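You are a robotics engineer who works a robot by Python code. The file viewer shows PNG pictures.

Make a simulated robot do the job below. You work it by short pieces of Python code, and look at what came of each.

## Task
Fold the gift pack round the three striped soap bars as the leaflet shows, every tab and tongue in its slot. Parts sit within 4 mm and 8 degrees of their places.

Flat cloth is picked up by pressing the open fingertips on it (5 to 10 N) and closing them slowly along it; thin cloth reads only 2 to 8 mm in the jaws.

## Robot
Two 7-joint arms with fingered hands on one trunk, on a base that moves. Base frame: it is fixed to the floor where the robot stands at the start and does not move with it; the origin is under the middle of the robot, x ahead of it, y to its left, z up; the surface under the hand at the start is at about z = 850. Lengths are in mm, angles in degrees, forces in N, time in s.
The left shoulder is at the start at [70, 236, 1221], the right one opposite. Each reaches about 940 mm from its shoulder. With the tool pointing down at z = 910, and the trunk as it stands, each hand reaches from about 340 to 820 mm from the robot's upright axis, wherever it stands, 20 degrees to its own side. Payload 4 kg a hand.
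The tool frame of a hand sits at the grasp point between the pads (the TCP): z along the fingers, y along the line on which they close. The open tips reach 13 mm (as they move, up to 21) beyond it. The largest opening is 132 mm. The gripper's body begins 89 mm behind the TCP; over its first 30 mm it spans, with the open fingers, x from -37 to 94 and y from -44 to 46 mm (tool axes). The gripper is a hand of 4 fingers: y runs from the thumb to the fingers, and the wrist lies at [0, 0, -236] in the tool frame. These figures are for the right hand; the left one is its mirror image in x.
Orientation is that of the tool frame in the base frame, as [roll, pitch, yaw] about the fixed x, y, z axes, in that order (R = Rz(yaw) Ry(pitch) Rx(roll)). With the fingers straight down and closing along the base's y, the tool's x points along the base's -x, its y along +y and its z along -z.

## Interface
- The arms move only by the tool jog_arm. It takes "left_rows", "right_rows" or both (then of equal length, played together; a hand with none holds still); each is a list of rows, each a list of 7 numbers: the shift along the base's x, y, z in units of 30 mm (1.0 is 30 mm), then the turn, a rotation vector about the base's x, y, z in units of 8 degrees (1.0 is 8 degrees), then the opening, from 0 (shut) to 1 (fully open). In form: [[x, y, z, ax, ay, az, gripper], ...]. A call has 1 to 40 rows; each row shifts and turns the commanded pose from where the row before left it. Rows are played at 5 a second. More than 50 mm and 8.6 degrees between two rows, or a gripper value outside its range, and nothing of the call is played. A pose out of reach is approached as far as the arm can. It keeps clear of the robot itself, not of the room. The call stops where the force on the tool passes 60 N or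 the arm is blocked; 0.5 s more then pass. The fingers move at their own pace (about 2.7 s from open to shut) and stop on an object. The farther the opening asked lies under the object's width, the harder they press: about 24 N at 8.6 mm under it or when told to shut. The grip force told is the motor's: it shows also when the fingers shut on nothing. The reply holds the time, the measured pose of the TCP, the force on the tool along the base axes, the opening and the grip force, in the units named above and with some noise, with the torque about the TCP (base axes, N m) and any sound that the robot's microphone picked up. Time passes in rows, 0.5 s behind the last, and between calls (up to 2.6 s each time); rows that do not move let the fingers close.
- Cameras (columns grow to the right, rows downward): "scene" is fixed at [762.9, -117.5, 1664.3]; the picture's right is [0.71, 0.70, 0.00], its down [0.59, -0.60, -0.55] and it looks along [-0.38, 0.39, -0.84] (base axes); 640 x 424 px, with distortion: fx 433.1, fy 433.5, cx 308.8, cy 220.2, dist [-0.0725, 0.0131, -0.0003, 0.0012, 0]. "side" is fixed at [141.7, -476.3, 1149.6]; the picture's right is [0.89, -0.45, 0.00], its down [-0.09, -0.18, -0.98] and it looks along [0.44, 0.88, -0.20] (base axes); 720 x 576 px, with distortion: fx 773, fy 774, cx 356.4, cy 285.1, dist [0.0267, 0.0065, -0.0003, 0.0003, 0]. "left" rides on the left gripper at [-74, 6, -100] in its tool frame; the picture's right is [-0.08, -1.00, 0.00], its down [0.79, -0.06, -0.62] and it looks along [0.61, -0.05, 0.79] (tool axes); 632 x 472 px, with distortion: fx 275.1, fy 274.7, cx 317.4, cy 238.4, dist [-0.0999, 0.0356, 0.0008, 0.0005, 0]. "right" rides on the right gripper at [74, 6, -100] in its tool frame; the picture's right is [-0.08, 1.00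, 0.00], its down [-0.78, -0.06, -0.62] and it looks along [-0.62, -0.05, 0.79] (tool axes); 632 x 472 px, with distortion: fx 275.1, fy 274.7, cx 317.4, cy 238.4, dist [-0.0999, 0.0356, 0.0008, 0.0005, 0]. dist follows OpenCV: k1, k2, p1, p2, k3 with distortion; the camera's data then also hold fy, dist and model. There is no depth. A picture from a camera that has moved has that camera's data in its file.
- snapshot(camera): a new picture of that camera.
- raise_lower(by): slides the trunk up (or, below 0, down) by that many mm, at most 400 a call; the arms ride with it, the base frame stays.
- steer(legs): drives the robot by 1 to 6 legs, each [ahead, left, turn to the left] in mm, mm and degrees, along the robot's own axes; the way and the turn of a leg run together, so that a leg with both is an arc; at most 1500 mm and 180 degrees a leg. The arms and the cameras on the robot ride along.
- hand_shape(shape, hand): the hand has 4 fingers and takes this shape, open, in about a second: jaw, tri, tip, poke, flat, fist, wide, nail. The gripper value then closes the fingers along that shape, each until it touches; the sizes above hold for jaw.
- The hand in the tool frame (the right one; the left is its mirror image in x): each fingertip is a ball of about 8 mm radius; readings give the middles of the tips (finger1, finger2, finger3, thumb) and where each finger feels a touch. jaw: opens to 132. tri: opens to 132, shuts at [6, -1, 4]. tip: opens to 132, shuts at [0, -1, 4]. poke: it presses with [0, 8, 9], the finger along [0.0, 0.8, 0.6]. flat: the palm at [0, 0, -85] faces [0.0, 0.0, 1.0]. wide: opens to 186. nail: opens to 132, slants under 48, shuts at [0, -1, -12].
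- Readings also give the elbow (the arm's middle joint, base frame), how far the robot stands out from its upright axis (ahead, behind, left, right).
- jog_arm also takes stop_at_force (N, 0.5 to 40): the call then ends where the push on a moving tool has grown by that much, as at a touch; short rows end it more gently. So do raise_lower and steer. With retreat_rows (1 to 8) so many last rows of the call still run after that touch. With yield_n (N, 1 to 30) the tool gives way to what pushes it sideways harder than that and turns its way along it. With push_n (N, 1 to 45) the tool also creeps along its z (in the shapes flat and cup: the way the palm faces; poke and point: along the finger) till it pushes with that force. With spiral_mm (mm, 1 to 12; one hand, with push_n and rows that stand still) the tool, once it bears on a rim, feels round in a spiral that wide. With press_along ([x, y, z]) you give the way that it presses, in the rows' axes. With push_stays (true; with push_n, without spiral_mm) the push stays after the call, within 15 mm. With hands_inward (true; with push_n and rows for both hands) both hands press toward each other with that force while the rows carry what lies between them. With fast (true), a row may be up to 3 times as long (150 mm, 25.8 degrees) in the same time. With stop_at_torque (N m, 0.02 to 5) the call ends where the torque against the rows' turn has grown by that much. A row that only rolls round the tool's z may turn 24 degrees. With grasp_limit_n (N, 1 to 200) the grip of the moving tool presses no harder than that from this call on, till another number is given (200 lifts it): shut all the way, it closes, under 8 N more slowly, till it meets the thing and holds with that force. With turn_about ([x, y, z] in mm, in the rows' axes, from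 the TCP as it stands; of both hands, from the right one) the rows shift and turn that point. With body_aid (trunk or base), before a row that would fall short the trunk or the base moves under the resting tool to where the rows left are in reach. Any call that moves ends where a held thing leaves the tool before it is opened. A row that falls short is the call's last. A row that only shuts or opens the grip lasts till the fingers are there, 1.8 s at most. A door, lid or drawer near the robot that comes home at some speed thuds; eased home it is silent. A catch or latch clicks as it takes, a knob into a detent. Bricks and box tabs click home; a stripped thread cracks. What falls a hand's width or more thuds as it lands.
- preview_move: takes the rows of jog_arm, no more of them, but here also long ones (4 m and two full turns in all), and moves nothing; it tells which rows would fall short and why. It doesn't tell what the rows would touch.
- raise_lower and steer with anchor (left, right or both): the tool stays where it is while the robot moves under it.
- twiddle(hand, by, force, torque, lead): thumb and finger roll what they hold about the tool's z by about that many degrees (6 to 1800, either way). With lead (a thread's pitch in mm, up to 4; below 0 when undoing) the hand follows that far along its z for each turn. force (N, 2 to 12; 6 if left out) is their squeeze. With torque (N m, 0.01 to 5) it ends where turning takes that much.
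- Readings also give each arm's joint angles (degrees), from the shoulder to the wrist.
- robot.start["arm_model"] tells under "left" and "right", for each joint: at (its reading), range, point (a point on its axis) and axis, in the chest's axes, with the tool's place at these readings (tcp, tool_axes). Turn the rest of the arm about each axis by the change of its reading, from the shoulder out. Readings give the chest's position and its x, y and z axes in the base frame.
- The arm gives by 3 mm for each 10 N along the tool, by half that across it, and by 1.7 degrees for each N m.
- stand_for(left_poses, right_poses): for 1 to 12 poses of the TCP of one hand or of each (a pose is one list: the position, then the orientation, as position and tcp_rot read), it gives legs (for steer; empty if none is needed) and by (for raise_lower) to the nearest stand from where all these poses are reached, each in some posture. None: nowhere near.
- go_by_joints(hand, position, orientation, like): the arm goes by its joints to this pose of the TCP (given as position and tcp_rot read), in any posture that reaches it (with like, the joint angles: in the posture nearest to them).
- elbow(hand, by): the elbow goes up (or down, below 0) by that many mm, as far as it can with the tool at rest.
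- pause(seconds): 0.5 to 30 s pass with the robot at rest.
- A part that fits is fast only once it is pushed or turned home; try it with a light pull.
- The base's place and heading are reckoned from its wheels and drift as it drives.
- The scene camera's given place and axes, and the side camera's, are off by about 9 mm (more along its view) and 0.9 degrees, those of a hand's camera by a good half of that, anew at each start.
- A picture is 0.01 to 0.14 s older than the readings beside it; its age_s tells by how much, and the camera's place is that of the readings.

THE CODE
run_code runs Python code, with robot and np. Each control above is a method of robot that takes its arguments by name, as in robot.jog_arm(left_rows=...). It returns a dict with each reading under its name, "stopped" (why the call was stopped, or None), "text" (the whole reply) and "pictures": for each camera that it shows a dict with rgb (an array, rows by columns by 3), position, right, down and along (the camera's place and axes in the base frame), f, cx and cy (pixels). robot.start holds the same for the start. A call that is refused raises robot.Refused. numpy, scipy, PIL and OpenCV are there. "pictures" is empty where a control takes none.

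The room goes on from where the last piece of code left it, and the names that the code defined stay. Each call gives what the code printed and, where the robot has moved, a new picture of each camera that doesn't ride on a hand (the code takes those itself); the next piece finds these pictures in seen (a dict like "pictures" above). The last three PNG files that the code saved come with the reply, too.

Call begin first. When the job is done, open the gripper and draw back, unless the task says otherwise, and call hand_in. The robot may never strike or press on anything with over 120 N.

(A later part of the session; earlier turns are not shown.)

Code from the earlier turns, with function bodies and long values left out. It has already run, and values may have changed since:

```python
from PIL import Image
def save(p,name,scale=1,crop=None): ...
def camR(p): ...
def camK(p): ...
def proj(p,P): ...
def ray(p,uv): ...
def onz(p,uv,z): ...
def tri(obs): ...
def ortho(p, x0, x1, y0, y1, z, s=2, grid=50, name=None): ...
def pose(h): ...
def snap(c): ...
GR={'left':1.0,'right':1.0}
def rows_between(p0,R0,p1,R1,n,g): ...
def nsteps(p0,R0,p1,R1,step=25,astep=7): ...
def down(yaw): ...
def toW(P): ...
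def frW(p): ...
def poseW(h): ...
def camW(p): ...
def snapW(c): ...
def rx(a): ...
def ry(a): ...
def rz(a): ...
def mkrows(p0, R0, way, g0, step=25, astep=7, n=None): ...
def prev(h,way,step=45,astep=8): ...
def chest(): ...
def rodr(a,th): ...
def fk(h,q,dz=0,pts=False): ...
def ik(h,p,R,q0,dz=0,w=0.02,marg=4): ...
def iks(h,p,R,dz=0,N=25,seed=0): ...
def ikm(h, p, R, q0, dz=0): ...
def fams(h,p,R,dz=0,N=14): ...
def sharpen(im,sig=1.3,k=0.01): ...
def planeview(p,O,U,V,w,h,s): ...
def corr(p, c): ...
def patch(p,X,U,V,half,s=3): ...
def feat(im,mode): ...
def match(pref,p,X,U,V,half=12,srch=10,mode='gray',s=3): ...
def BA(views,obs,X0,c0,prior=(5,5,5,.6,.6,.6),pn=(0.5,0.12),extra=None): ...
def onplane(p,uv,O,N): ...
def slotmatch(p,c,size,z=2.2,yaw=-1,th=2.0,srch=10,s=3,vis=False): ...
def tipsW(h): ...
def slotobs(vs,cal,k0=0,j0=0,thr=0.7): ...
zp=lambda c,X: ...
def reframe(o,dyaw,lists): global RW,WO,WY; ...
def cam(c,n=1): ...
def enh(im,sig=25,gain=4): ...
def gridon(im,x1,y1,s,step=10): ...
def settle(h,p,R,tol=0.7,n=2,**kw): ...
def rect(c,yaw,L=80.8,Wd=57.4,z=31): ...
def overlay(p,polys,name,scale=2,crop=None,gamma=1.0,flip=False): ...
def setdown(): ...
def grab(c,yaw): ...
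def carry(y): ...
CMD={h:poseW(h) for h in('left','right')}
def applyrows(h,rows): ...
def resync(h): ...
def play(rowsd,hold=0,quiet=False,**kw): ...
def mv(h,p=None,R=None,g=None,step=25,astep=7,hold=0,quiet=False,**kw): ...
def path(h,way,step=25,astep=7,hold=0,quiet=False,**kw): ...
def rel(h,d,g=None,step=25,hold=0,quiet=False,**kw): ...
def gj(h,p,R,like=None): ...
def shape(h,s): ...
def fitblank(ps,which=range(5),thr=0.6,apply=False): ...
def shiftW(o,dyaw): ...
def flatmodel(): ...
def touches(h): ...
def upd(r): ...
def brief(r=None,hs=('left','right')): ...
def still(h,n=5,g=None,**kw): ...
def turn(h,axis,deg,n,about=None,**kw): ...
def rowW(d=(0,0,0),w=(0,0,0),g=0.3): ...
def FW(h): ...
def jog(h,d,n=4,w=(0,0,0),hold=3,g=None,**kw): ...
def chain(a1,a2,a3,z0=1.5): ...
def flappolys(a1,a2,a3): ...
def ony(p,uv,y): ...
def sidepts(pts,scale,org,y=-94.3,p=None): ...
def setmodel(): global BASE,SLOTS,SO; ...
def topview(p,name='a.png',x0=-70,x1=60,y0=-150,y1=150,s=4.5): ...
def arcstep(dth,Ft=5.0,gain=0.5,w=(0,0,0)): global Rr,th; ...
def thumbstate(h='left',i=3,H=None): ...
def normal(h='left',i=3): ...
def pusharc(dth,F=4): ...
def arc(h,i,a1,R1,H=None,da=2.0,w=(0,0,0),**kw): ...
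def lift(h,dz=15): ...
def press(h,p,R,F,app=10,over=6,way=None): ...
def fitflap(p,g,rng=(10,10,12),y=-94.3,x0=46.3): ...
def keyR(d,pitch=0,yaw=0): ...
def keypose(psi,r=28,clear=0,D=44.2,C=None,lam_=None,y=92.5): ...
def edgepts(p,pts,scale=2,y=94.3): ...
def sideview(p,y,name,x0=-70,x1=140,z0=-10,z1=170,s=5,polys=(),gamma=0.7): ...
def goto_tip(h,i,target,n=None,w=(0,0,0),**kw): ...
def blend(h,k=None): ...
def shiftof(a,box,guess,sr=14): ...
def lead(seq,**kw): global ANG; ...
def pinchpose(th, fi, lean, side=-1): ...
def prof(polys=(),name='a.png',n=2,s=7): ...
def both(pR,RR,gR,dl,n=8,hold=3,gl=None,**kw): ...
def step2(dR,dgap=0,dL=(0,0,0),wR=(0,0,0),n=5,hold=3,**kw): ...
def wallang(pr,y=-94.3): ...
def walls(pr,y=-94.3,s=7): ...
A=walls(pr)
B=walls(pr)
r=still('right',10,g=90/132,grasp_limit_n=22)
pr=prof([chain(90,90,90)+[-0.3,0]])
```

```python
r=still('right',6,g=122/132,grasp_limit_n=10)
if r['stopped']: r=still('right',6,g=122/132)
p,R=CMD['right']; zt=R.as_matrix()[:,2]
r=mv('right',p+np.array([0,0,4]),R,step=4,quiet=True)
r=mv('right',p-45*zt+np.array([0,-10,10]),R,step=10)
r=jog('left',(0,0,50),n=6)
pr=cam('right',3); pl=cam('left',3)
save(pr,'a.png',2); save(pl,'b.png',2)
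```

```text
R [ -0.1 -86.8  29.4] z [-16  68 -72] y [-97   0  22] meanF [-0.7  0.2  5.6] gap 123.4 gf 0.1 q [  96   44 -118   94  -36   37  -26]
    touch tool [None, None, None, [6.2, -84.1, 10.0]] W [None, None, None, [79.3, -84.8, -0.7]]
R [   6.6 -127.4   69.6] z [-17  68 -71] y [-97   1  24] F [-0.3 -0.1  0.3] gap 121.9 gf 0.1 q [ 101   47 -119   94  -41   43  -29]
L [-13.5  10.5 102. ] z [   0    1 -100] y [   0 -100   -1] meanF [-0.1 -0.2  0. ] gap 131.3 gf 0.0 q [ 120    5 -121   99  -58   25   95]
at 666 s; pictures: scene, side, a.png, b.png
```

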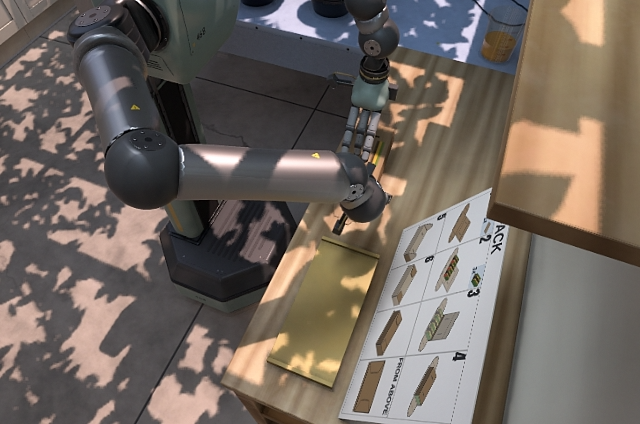

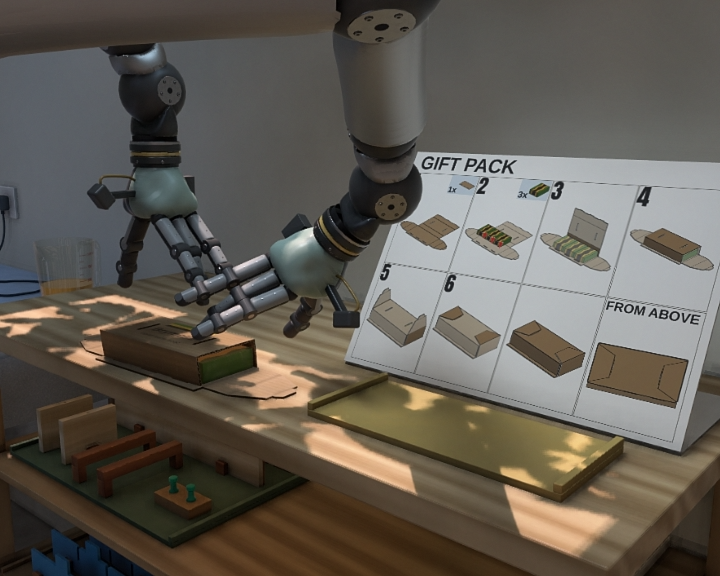

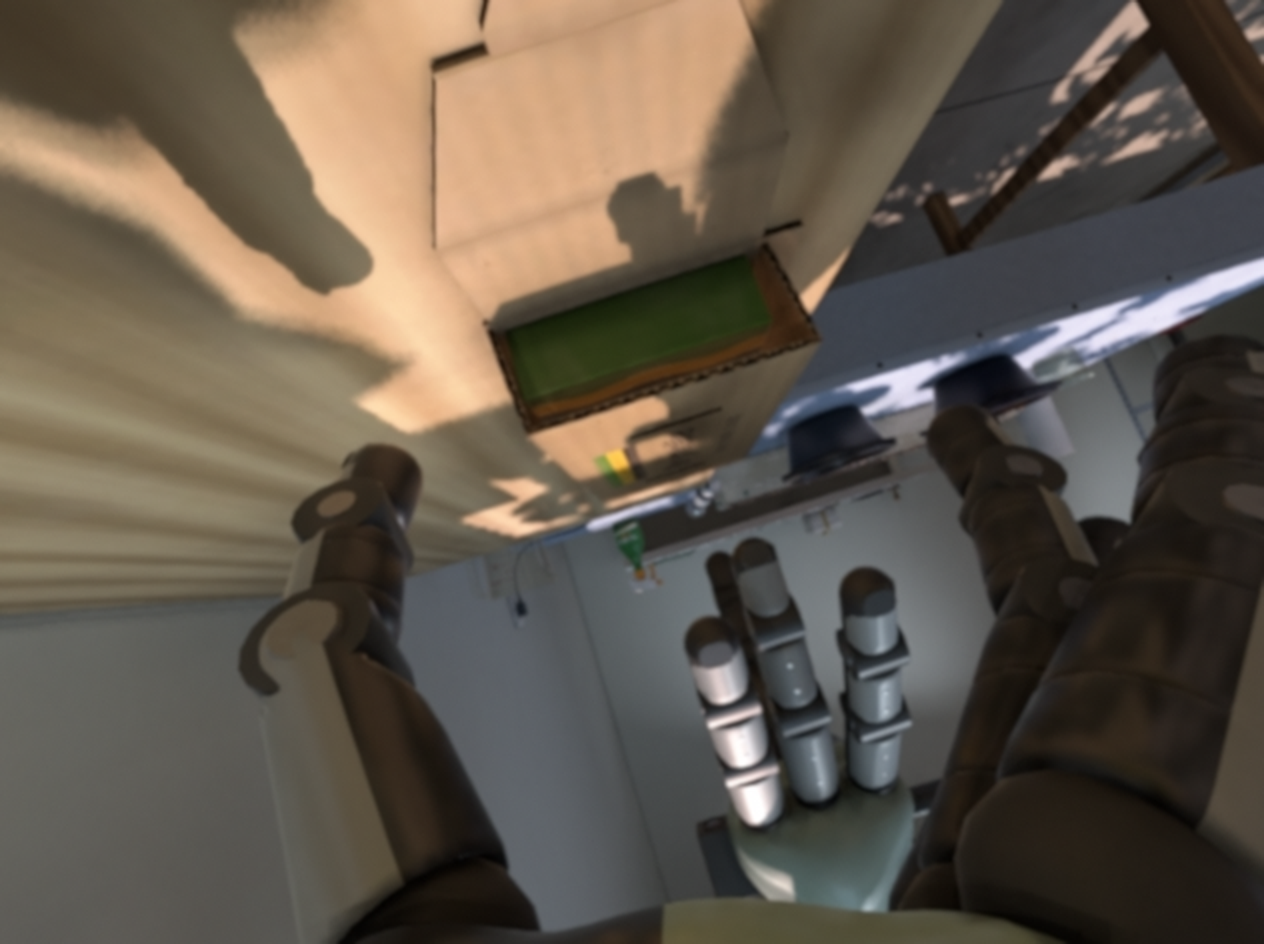

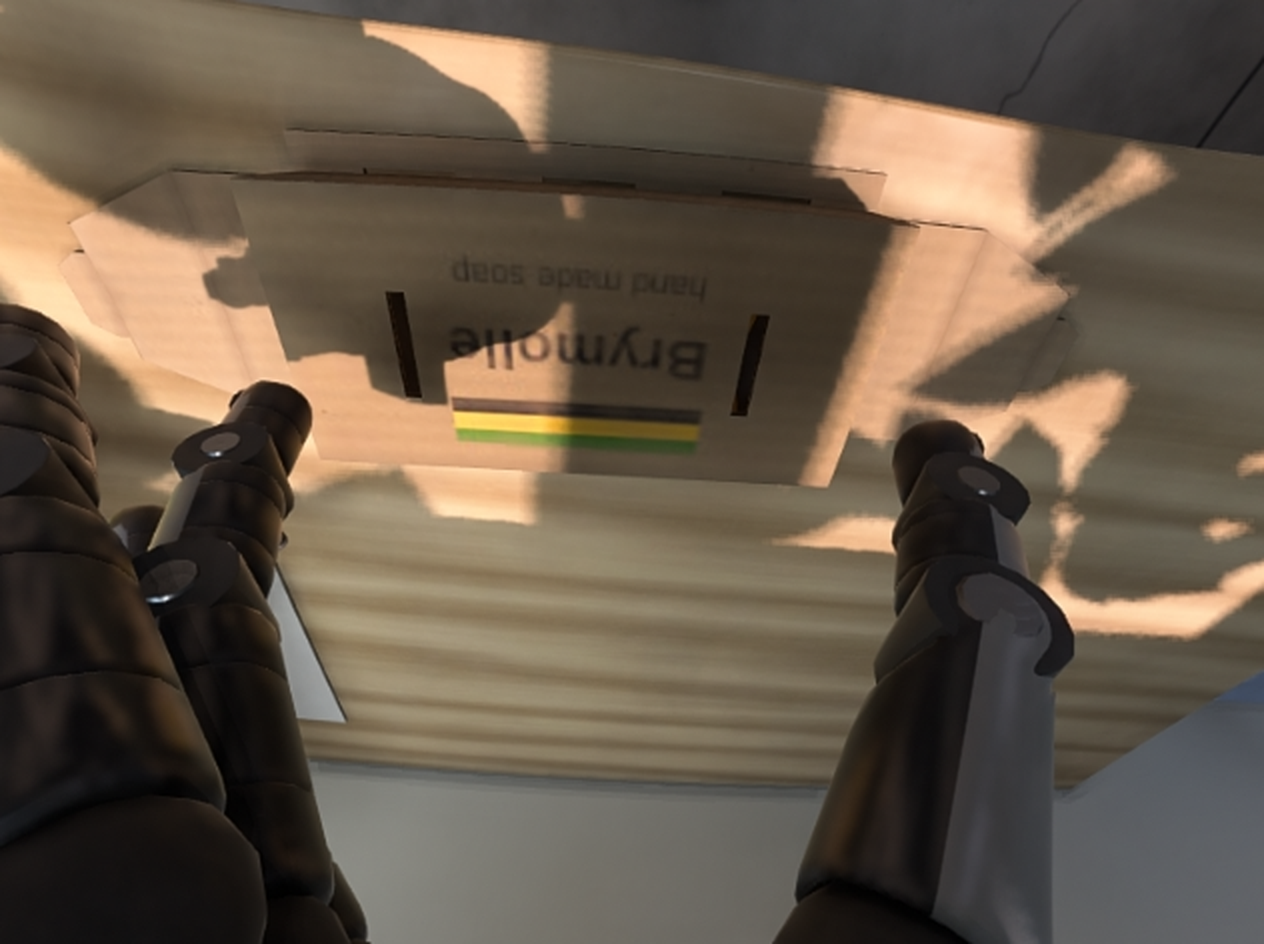

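```python
p,R=CMD['right']
r=mv('right',p+np.array([-10,-60,60]),R,step=15)
r=mv('left',(5,115,85),down(180),step=20,hold=3)
pl=cam('left',4); PL_A=pl
a=ortho(pl,-70,60,30,205,41.2,7,10); b=ortho(pl,-70,60,30,205,3,7,10)
Image.fromarray(a).save('a.png'); Image.fromarray(b).save('b.png'); save(pl,'c.png',2)
```

```text
R [  -4.3 -187.7  129. ] z [-17  68 -71] y [-97   1  24] F [-0.5  0.2  1.1] gap 121.9 gf 0.2 q [ 111   54 -121   95  -50   50  -34]
L [  4.9 115.3  86. ] z [   0    1 -100] y [   0 -100   -1] meanF [0.2 0.3 0. ] gap 131.3 gf 0.0 q [ 120   20 -126  106  -59   20   85]
at 669 s; pictures: scene, side, a.png, b.png, c.png
```

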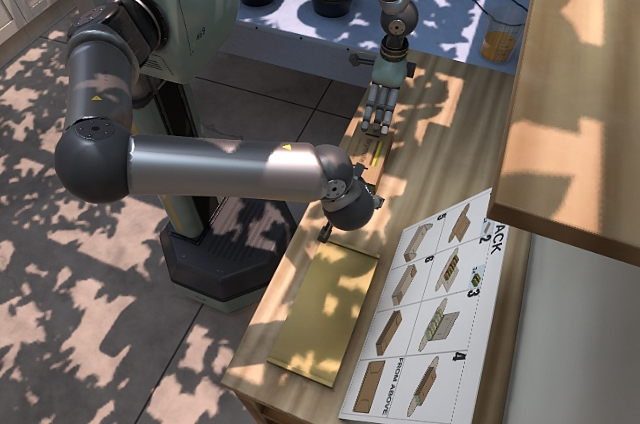

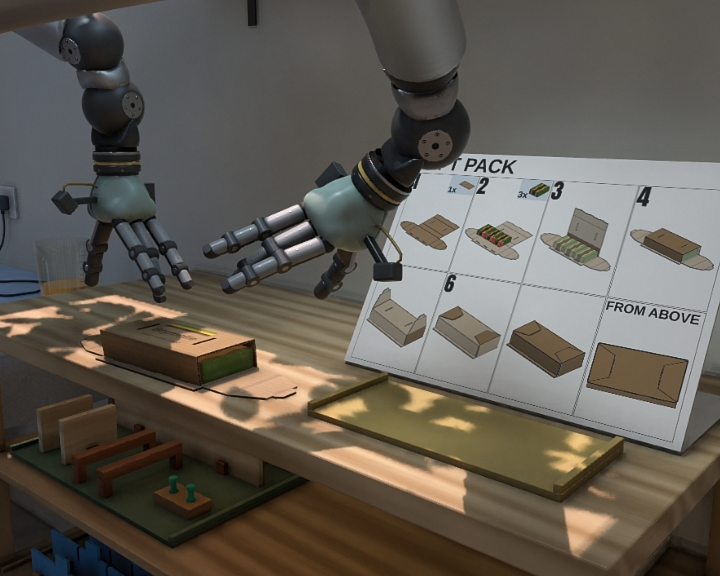

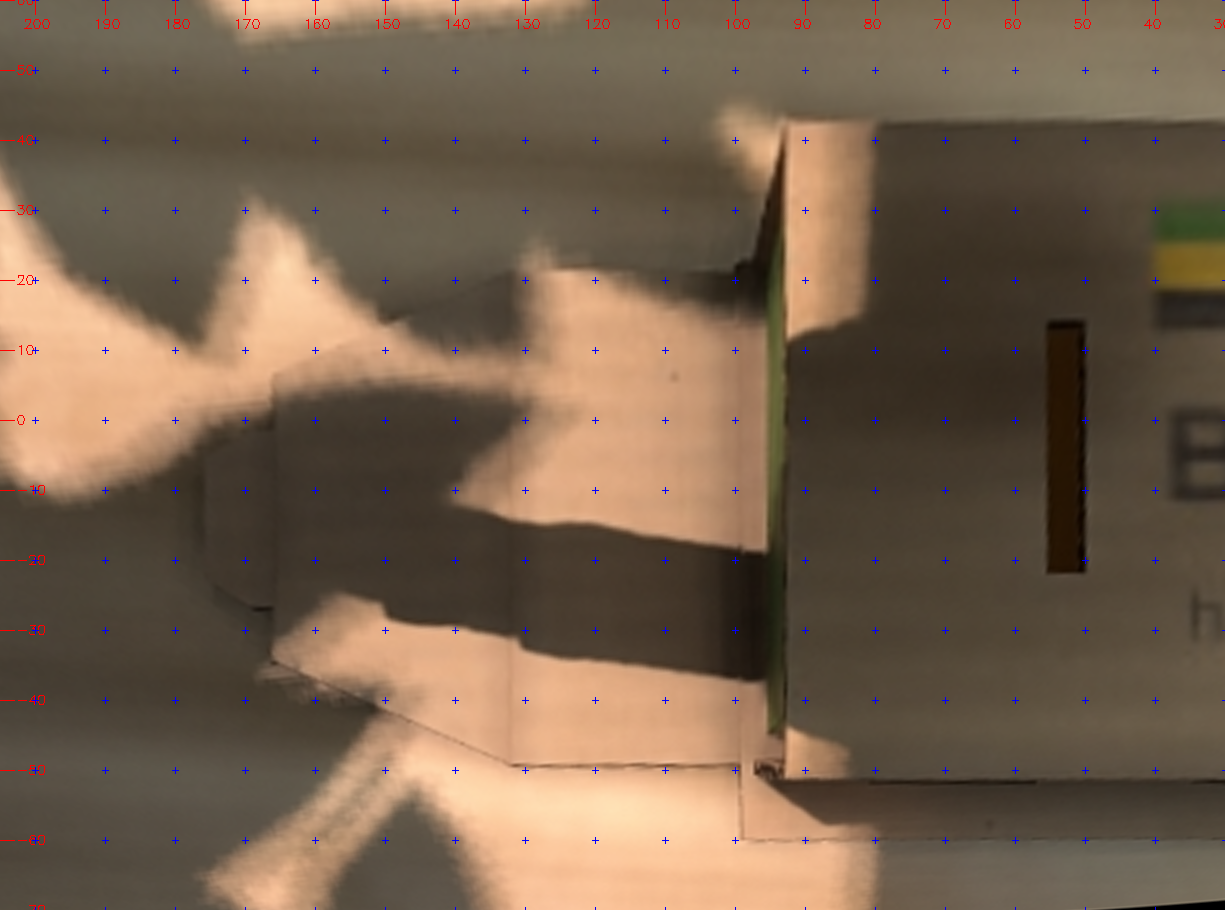

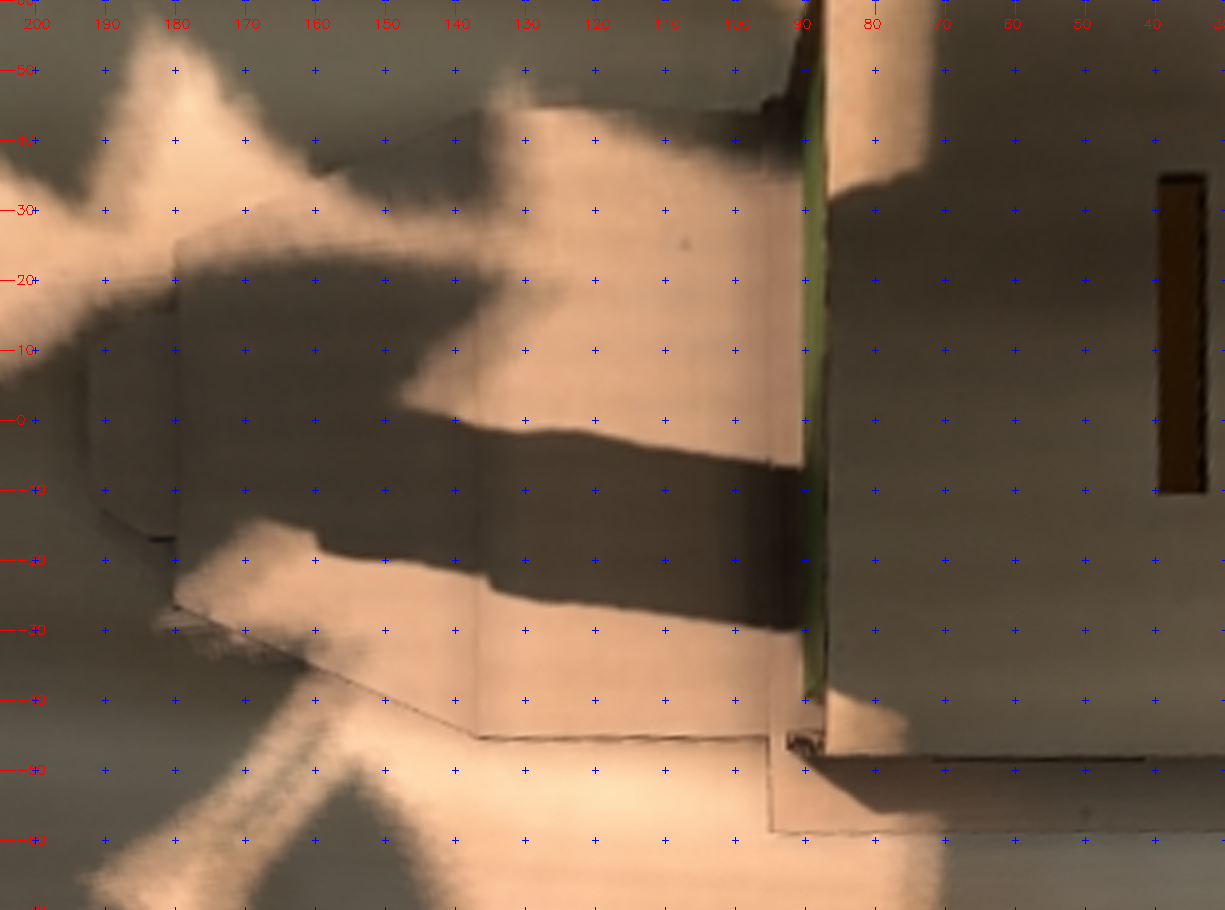

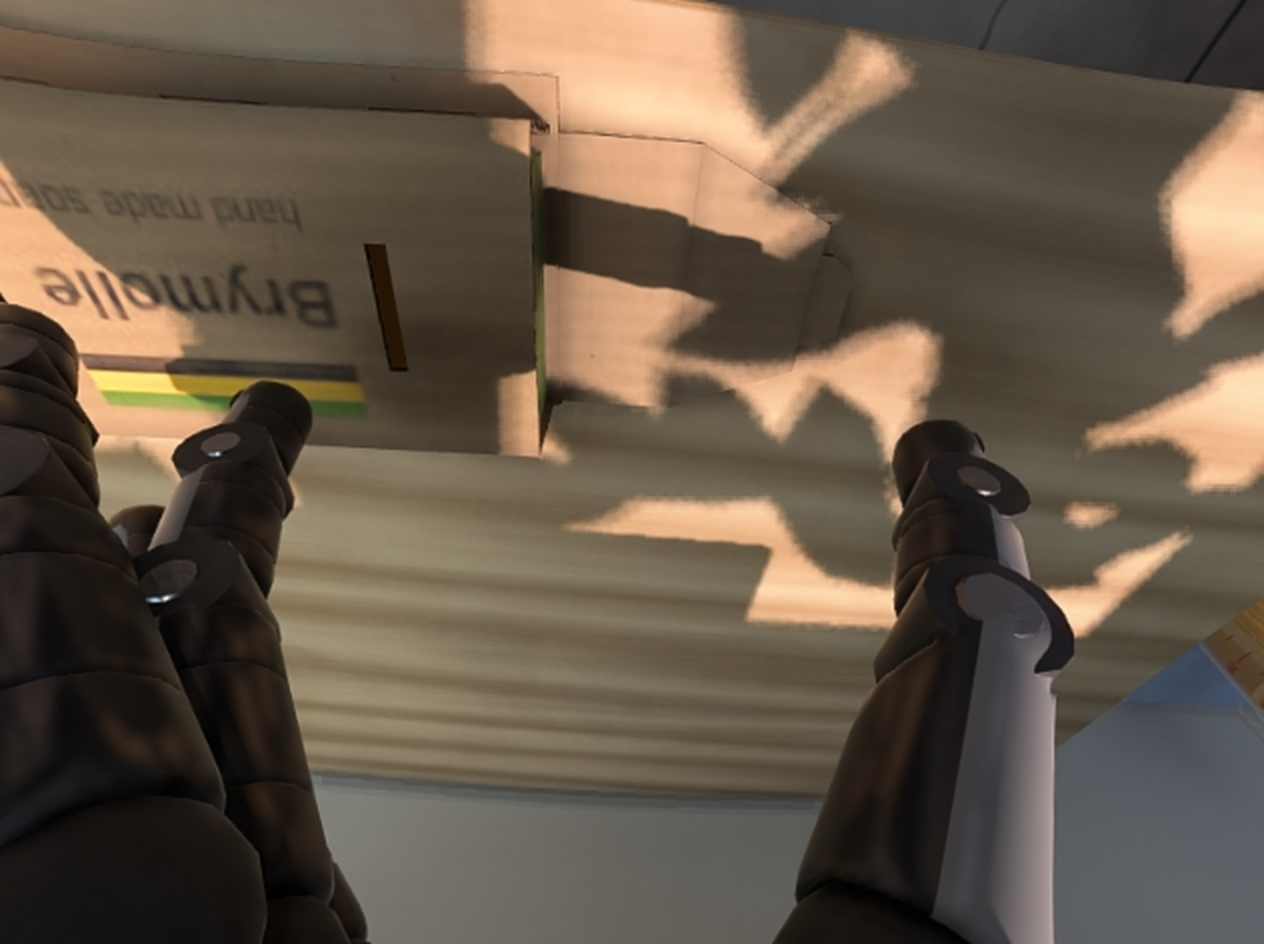

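```python
Rl=ry(-5)*down(90)
print(Rl.as_matrix().round(2))
t=prev('left',[((10,-12,100),Rl,1.0),((17,-12,20),Rl,1.0)])
```

```text
[[-0.  -1.   0.1]
 [-1.   0.   0. ]
 [-0.  -0.1 -1. ]]
PREVIEW 14 rows: every row is in reach
left fingertips at the last pose, as now bent (base frame): [[288.0, 441.0, 874.0], [325.0, 432.0, 859.0], [308.0, 399.0, 873.0], [460.0, 493.0, 872.0]]
at 669 s; pictures: scene, side
```

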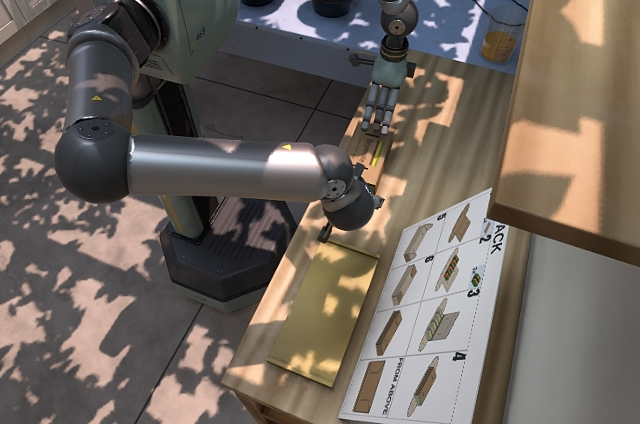

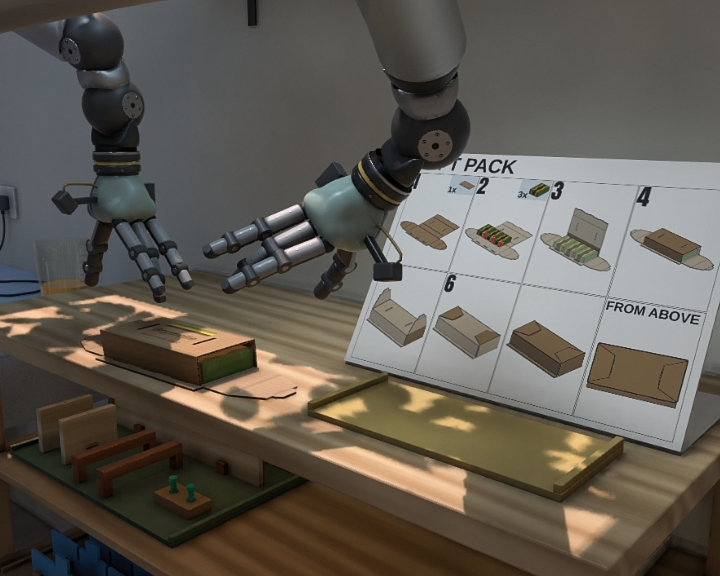

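```python
r=mv('left',(10,-10,100),Rl,step=20)
shape('left','jaw'); GR['left']=1.0
r=mv('left',(14,-10,30),Rl,step=8,stop_at_force=3,hold=2)
print(tipsW('left').round(1))
pp,RR,gg=pinchpose((64,-83,21),(-66,-83,24),42)
zt=RR.as_matrix()[:,2]
r=mv('right',pp-45*zt+[0,0,10],RR,g=gg,step=15)
r=mv('right',pp-20*zt,RR,step=6,stop_at_force=3,hold=2)
pr=prof([chain(90,90,90)+[-0.3,0]]); save(cam('side'),'b.png',2)
```

```text
L [ 9.4 -8.  99.7] z [   9   -1 -100] y [-100    0   -9] F [-0.  -0.3 -1.3] gap 131.3 gf 0.2 q [ 124    0 -128   98  -48   24    9]
L [ 13.  -12.3  29.3] z [   9    0 -100] y [-100    0   -9] meanF [-1.7  0.2  0.8] gap 131.4 gf 0.0 q [ 115   -2 -129   94  -49   17    7]
    touch tool [[-23.4, 62.7, -13.9], [0.6, 62.9, -14.1], [23.6, 62.7, -14.0], None] W [[-50.6, 11.1, 37.7], [-50.8, -12.9, 38.0], [-50.6, -35.9, 38.0], None]
[[-60.3  10.7  18. ]
 [-59.7 -12.1  17.7]
 [-60.2 -35.5  18.2]
 [ 87.7 -12.4  32.7]]
R [  -1.5 -115.6   68.5] z [ -2  67 -75] y [-100    0    2] F [-0.2  1.4 -0.9] gap 111.8 gf 0.1 q [ 102   53 -119  105  -36   29  -31]
R [ -1.8 -99.7  39.9] z [ -2  67 -74] y [-100    0    3] meanF [ 0.2 -0.  -0.6] gap 112.5 gf 0.1 q [  98   50 -119  104  -33   26  -32]
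at 681 s; pictures: scene, side, a.png, b.png
```

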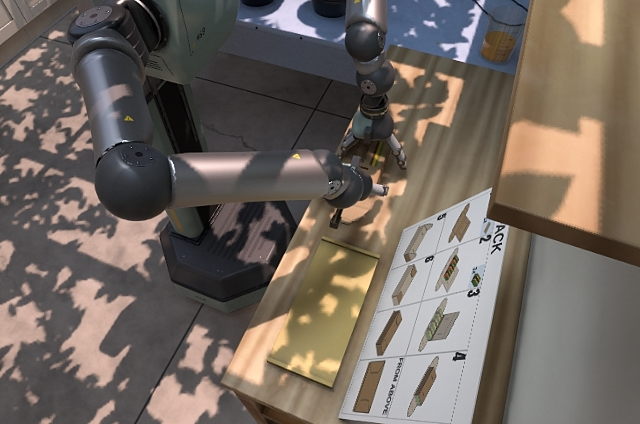

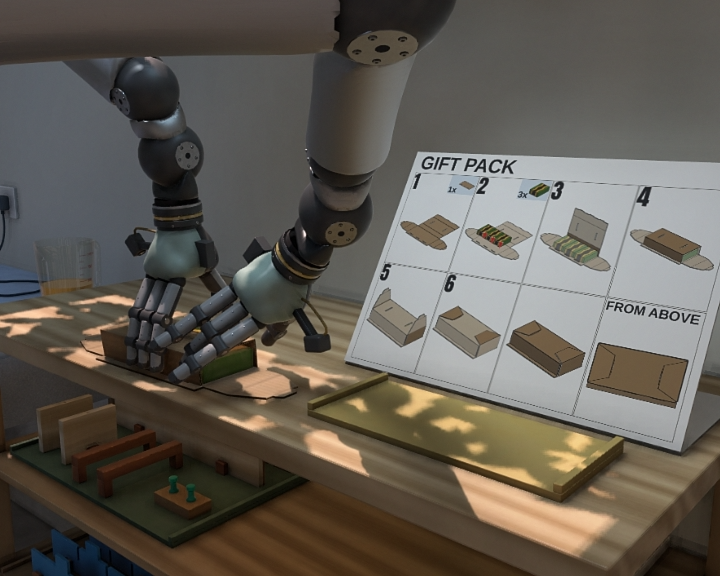

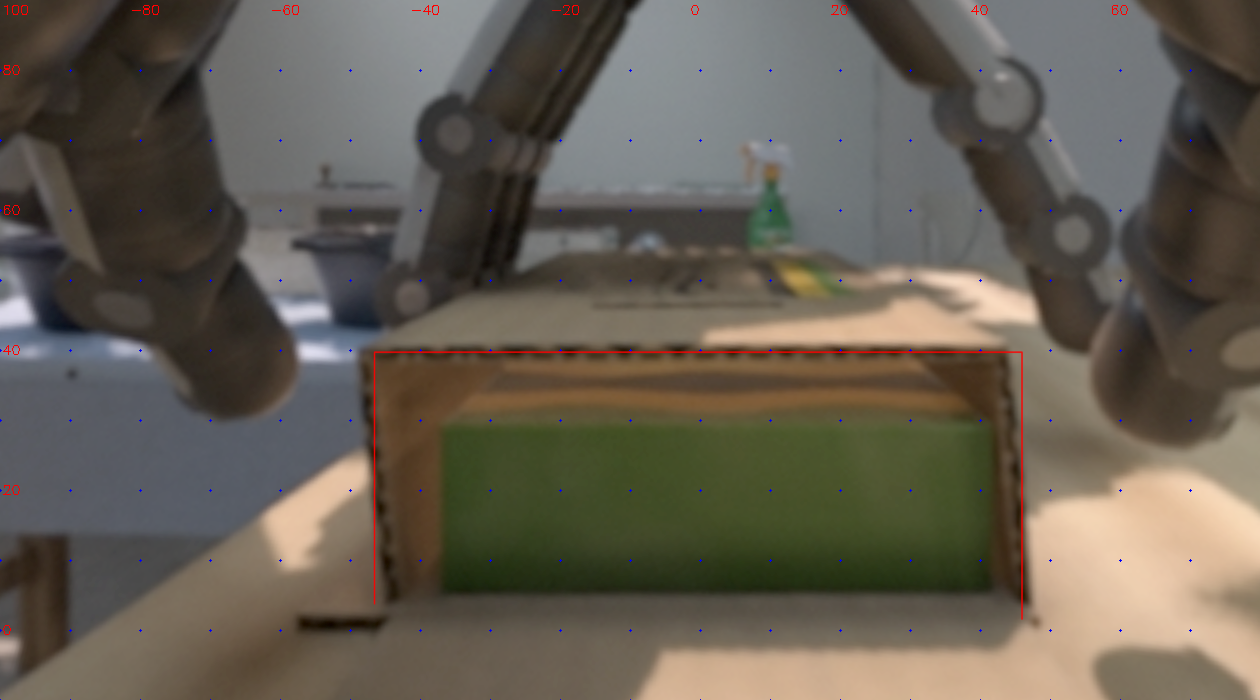

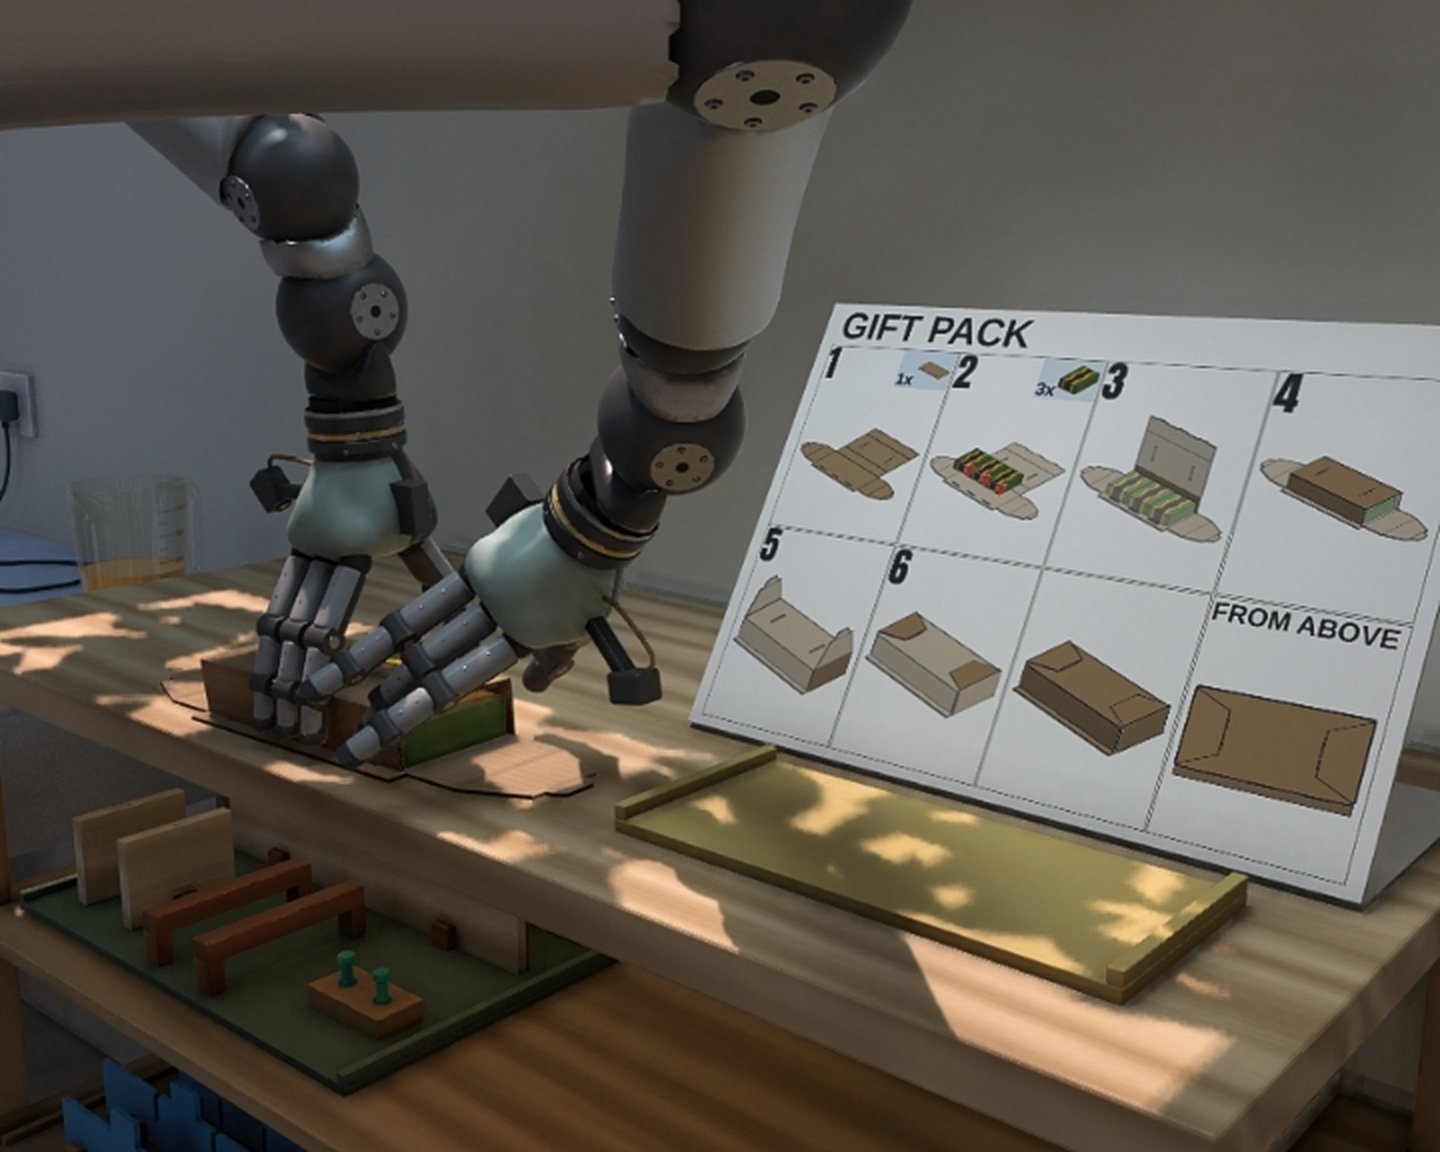

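```python
Rl=ry(-25)*down(90)
def Lpose(fc,R=None): 
    R=Rl if R is None else R
    return np.array(fc,float)-R.apply([0,74,5])
r=jog('left',(-5,0,5),n=3,hold=0)
t=prev('left',[(Lpose((-64,-8,25)),Rl,1.0),(Lpose((-55,-8,10)),Rl,1.0)])
if 'every row' in t:
    r=mv('left',Lpose((-64,-8,25)),Rl,step=6,astep=4,stop_at_force=3,hold=2)
    r=mv('left',Lpose((-55.5,-8,15)),Rl,step=2,stop_at_force=3,hold=3)
    print(tipsW('left').round(1))
    pr=prof([chain(90,90,90)+[-0.3,0]]); save(cam('side'),'b.png',4,crop=(60,250,330,420))
```

```text
L [ 7.5 -9.7 32.7] z [   9    0 -100] y [-100    0   -9] F [ 0.2 -0.2  0.1] gap 131.2 gf 0.2 q [ 116   -2 -129   95  -49   17    8]
PREVIEW 4 rows: every row is in reach
left fingertips at the last pose, as now bent (base frame): [[316.0, 457.0, 862.0], [325.0, 436.0, 861.0], [335.0, 415.0, 862.0], [448.0, 492.0, 926.0]]
L [ 1.3 -9.6 59.9] z [ 43   0 -90] y [-90   0 -43] meanF [-0.1 -0.1 -0.2] gap 131.2 gf 0.1 q [ 121   -4 -127  111  -54   -7   23]
L [ 8.  -8.7 51.6] z [ 42   0 -91] y [-91   0 -42] meanF [-0.1  0.  -0.3] gap 131.2 gf 0.0 q [ 120   -4 -128  110  -53   -7   22]
[[-57.5  14.2  15.7]
 [-57.6  -8.3  15.5]
 [-56.9 -31.9  16. ]
 [ 78.   -8.5  79.4]]
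at 686 s; pictures: scene, side, a.png, b.png
```

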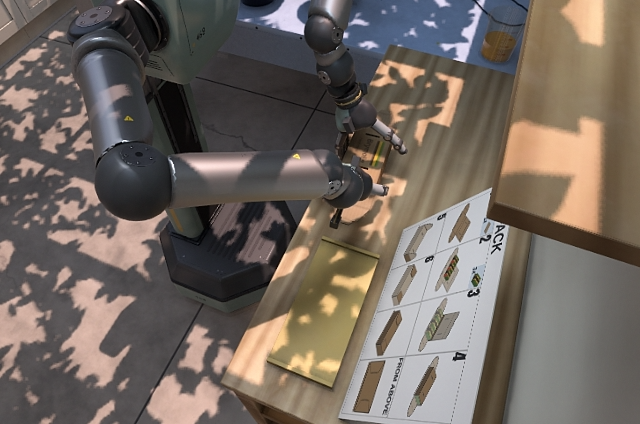

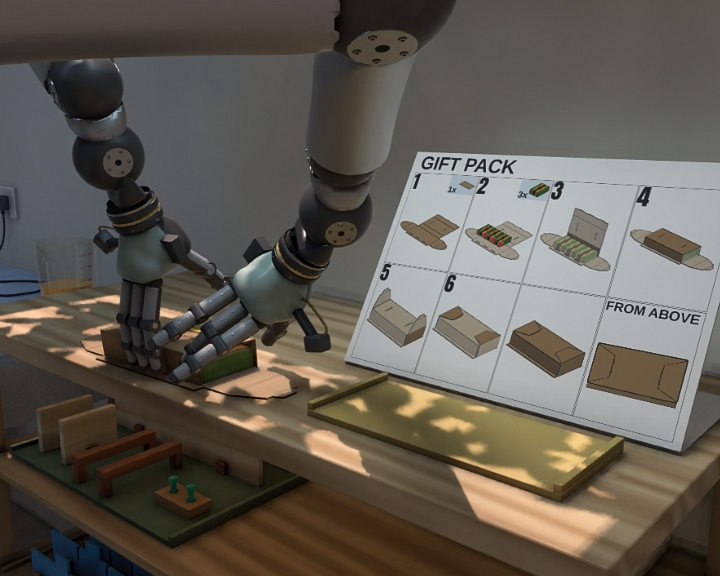

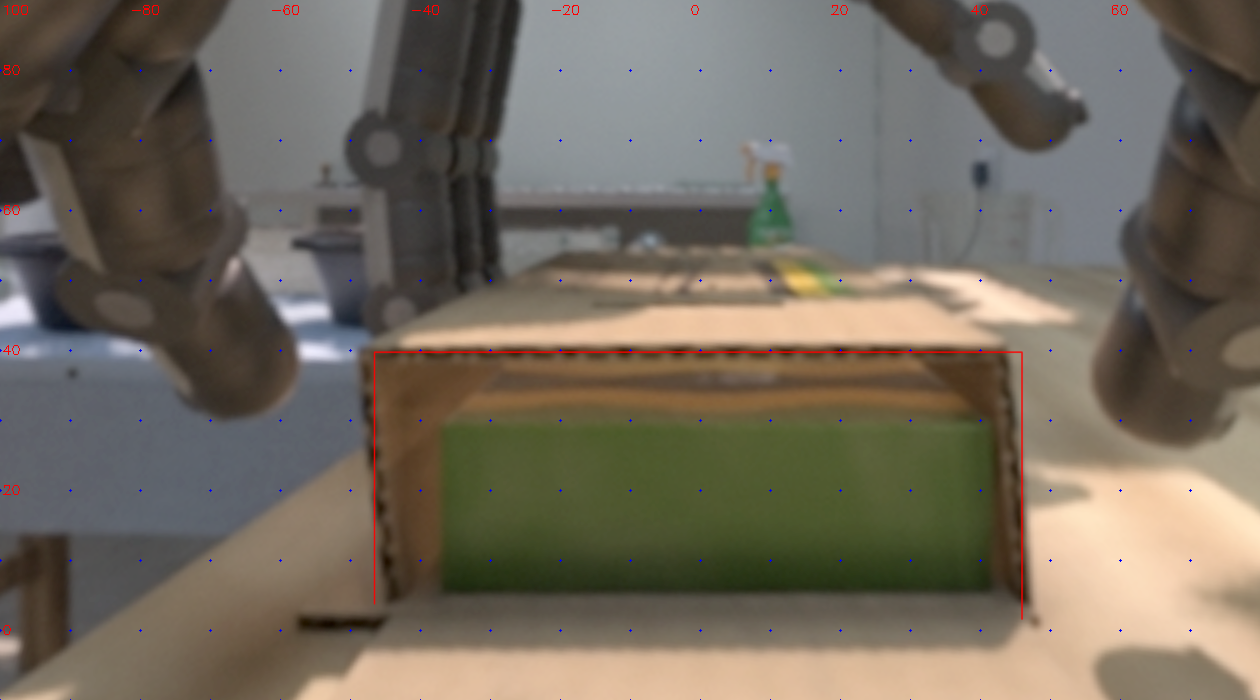

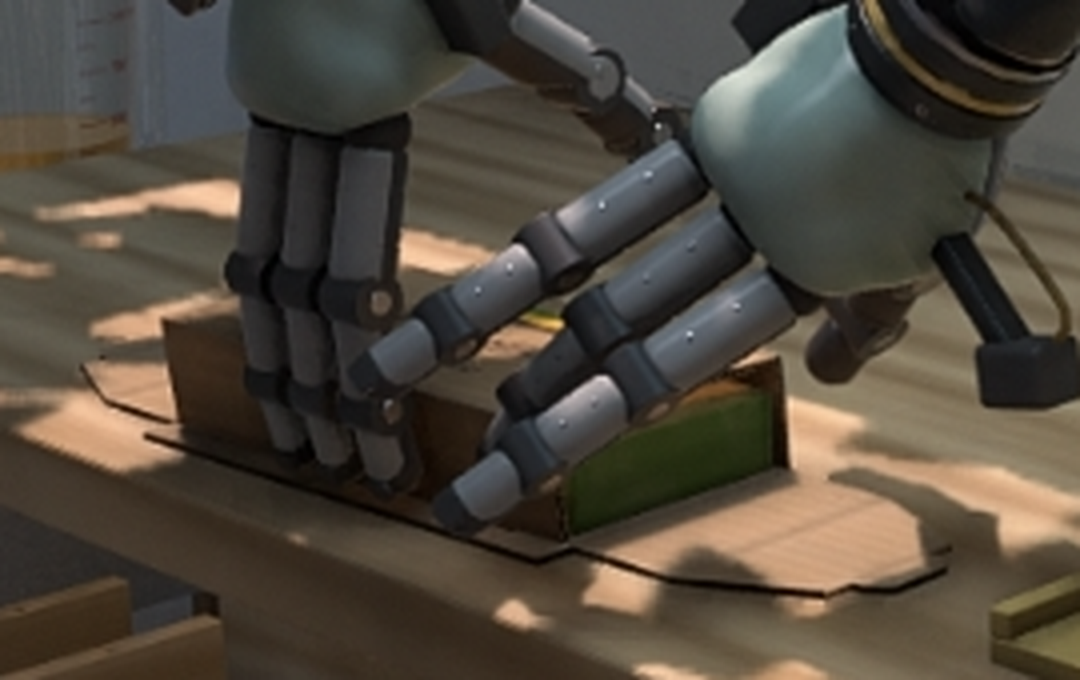

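```python
r=jog('left',(2.5,0,-2.5),n=3,hold=3)
r=jog('left',(0,0,-4.5),n=6,hold=3,stop_at_force=4)
r=still('left',4)
print(tipsW('left').round(1))
save(cam('side',3),'b.png',5,crop=(90,300,290,420))
pl=cam('left',2); save(pl,'a.png',2)
```

```text
L [10.7 -9.  48.1] z [ 42   0 -91] y [-91   0 -42] meanF [-1.7  0.2  0.8] gap 131.5 gf 0.1 q [ 119   -4 -128  109  -53   -7   21]
    touch tool [[-22.5, 68.9, 6.8], [0.0, 68.0, 6.4], [23.0, 68.2, 7.5], None] W [[-49.0, 13.4, 13.0], [-48.3, -9.1, 13.8], [-48.0, -32.1, 12.7], None]
L [12.7 -8.8 47. ] z [ 42   0 -91] y [-91   0 -42] F [-1.2 -0.2  1. ] gap 131.4 gf 0.0 q [ 119   -4 -128  109  -53   -7   21]
    touch tool [[-23.3, 70.9, 8.8], [-0.1, 73.0, 11.2], [23.2, 69.3, 9.1], None] W [[-48.1, 14.5, 9.3], [-49.0, -8.8, 6.3], [-46.5, -32.0, 9.8], None]
STOPPED stopped in row 7 (left hand): the force on the tool changed by as much as was asked; the commanded pose now li
L [12.3 -9.1 46.7] z [ 41   0 -91] y [-91   0 -41] meanF [-0.4  0.4  1. ] gap 131.5 gf 0.1 q [ 119   -4 -128  108  -53   -7   21]
    touch tool [[-23.4, 72.7, 11.3], [0.4, 76.9, 12.0], None, None] W [[-49.2, 14.2, 6.3], [-52.7, -9.6, 3.9], None, None]
[[-52.7  13.3  10.7]
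 [-53.   -8.3  10.6]
 [-53.2 -32.   11.2]
 [ 82.5  -9.   73.9]]
at 690 s; pictures: scene, side, b.png, a.png
```

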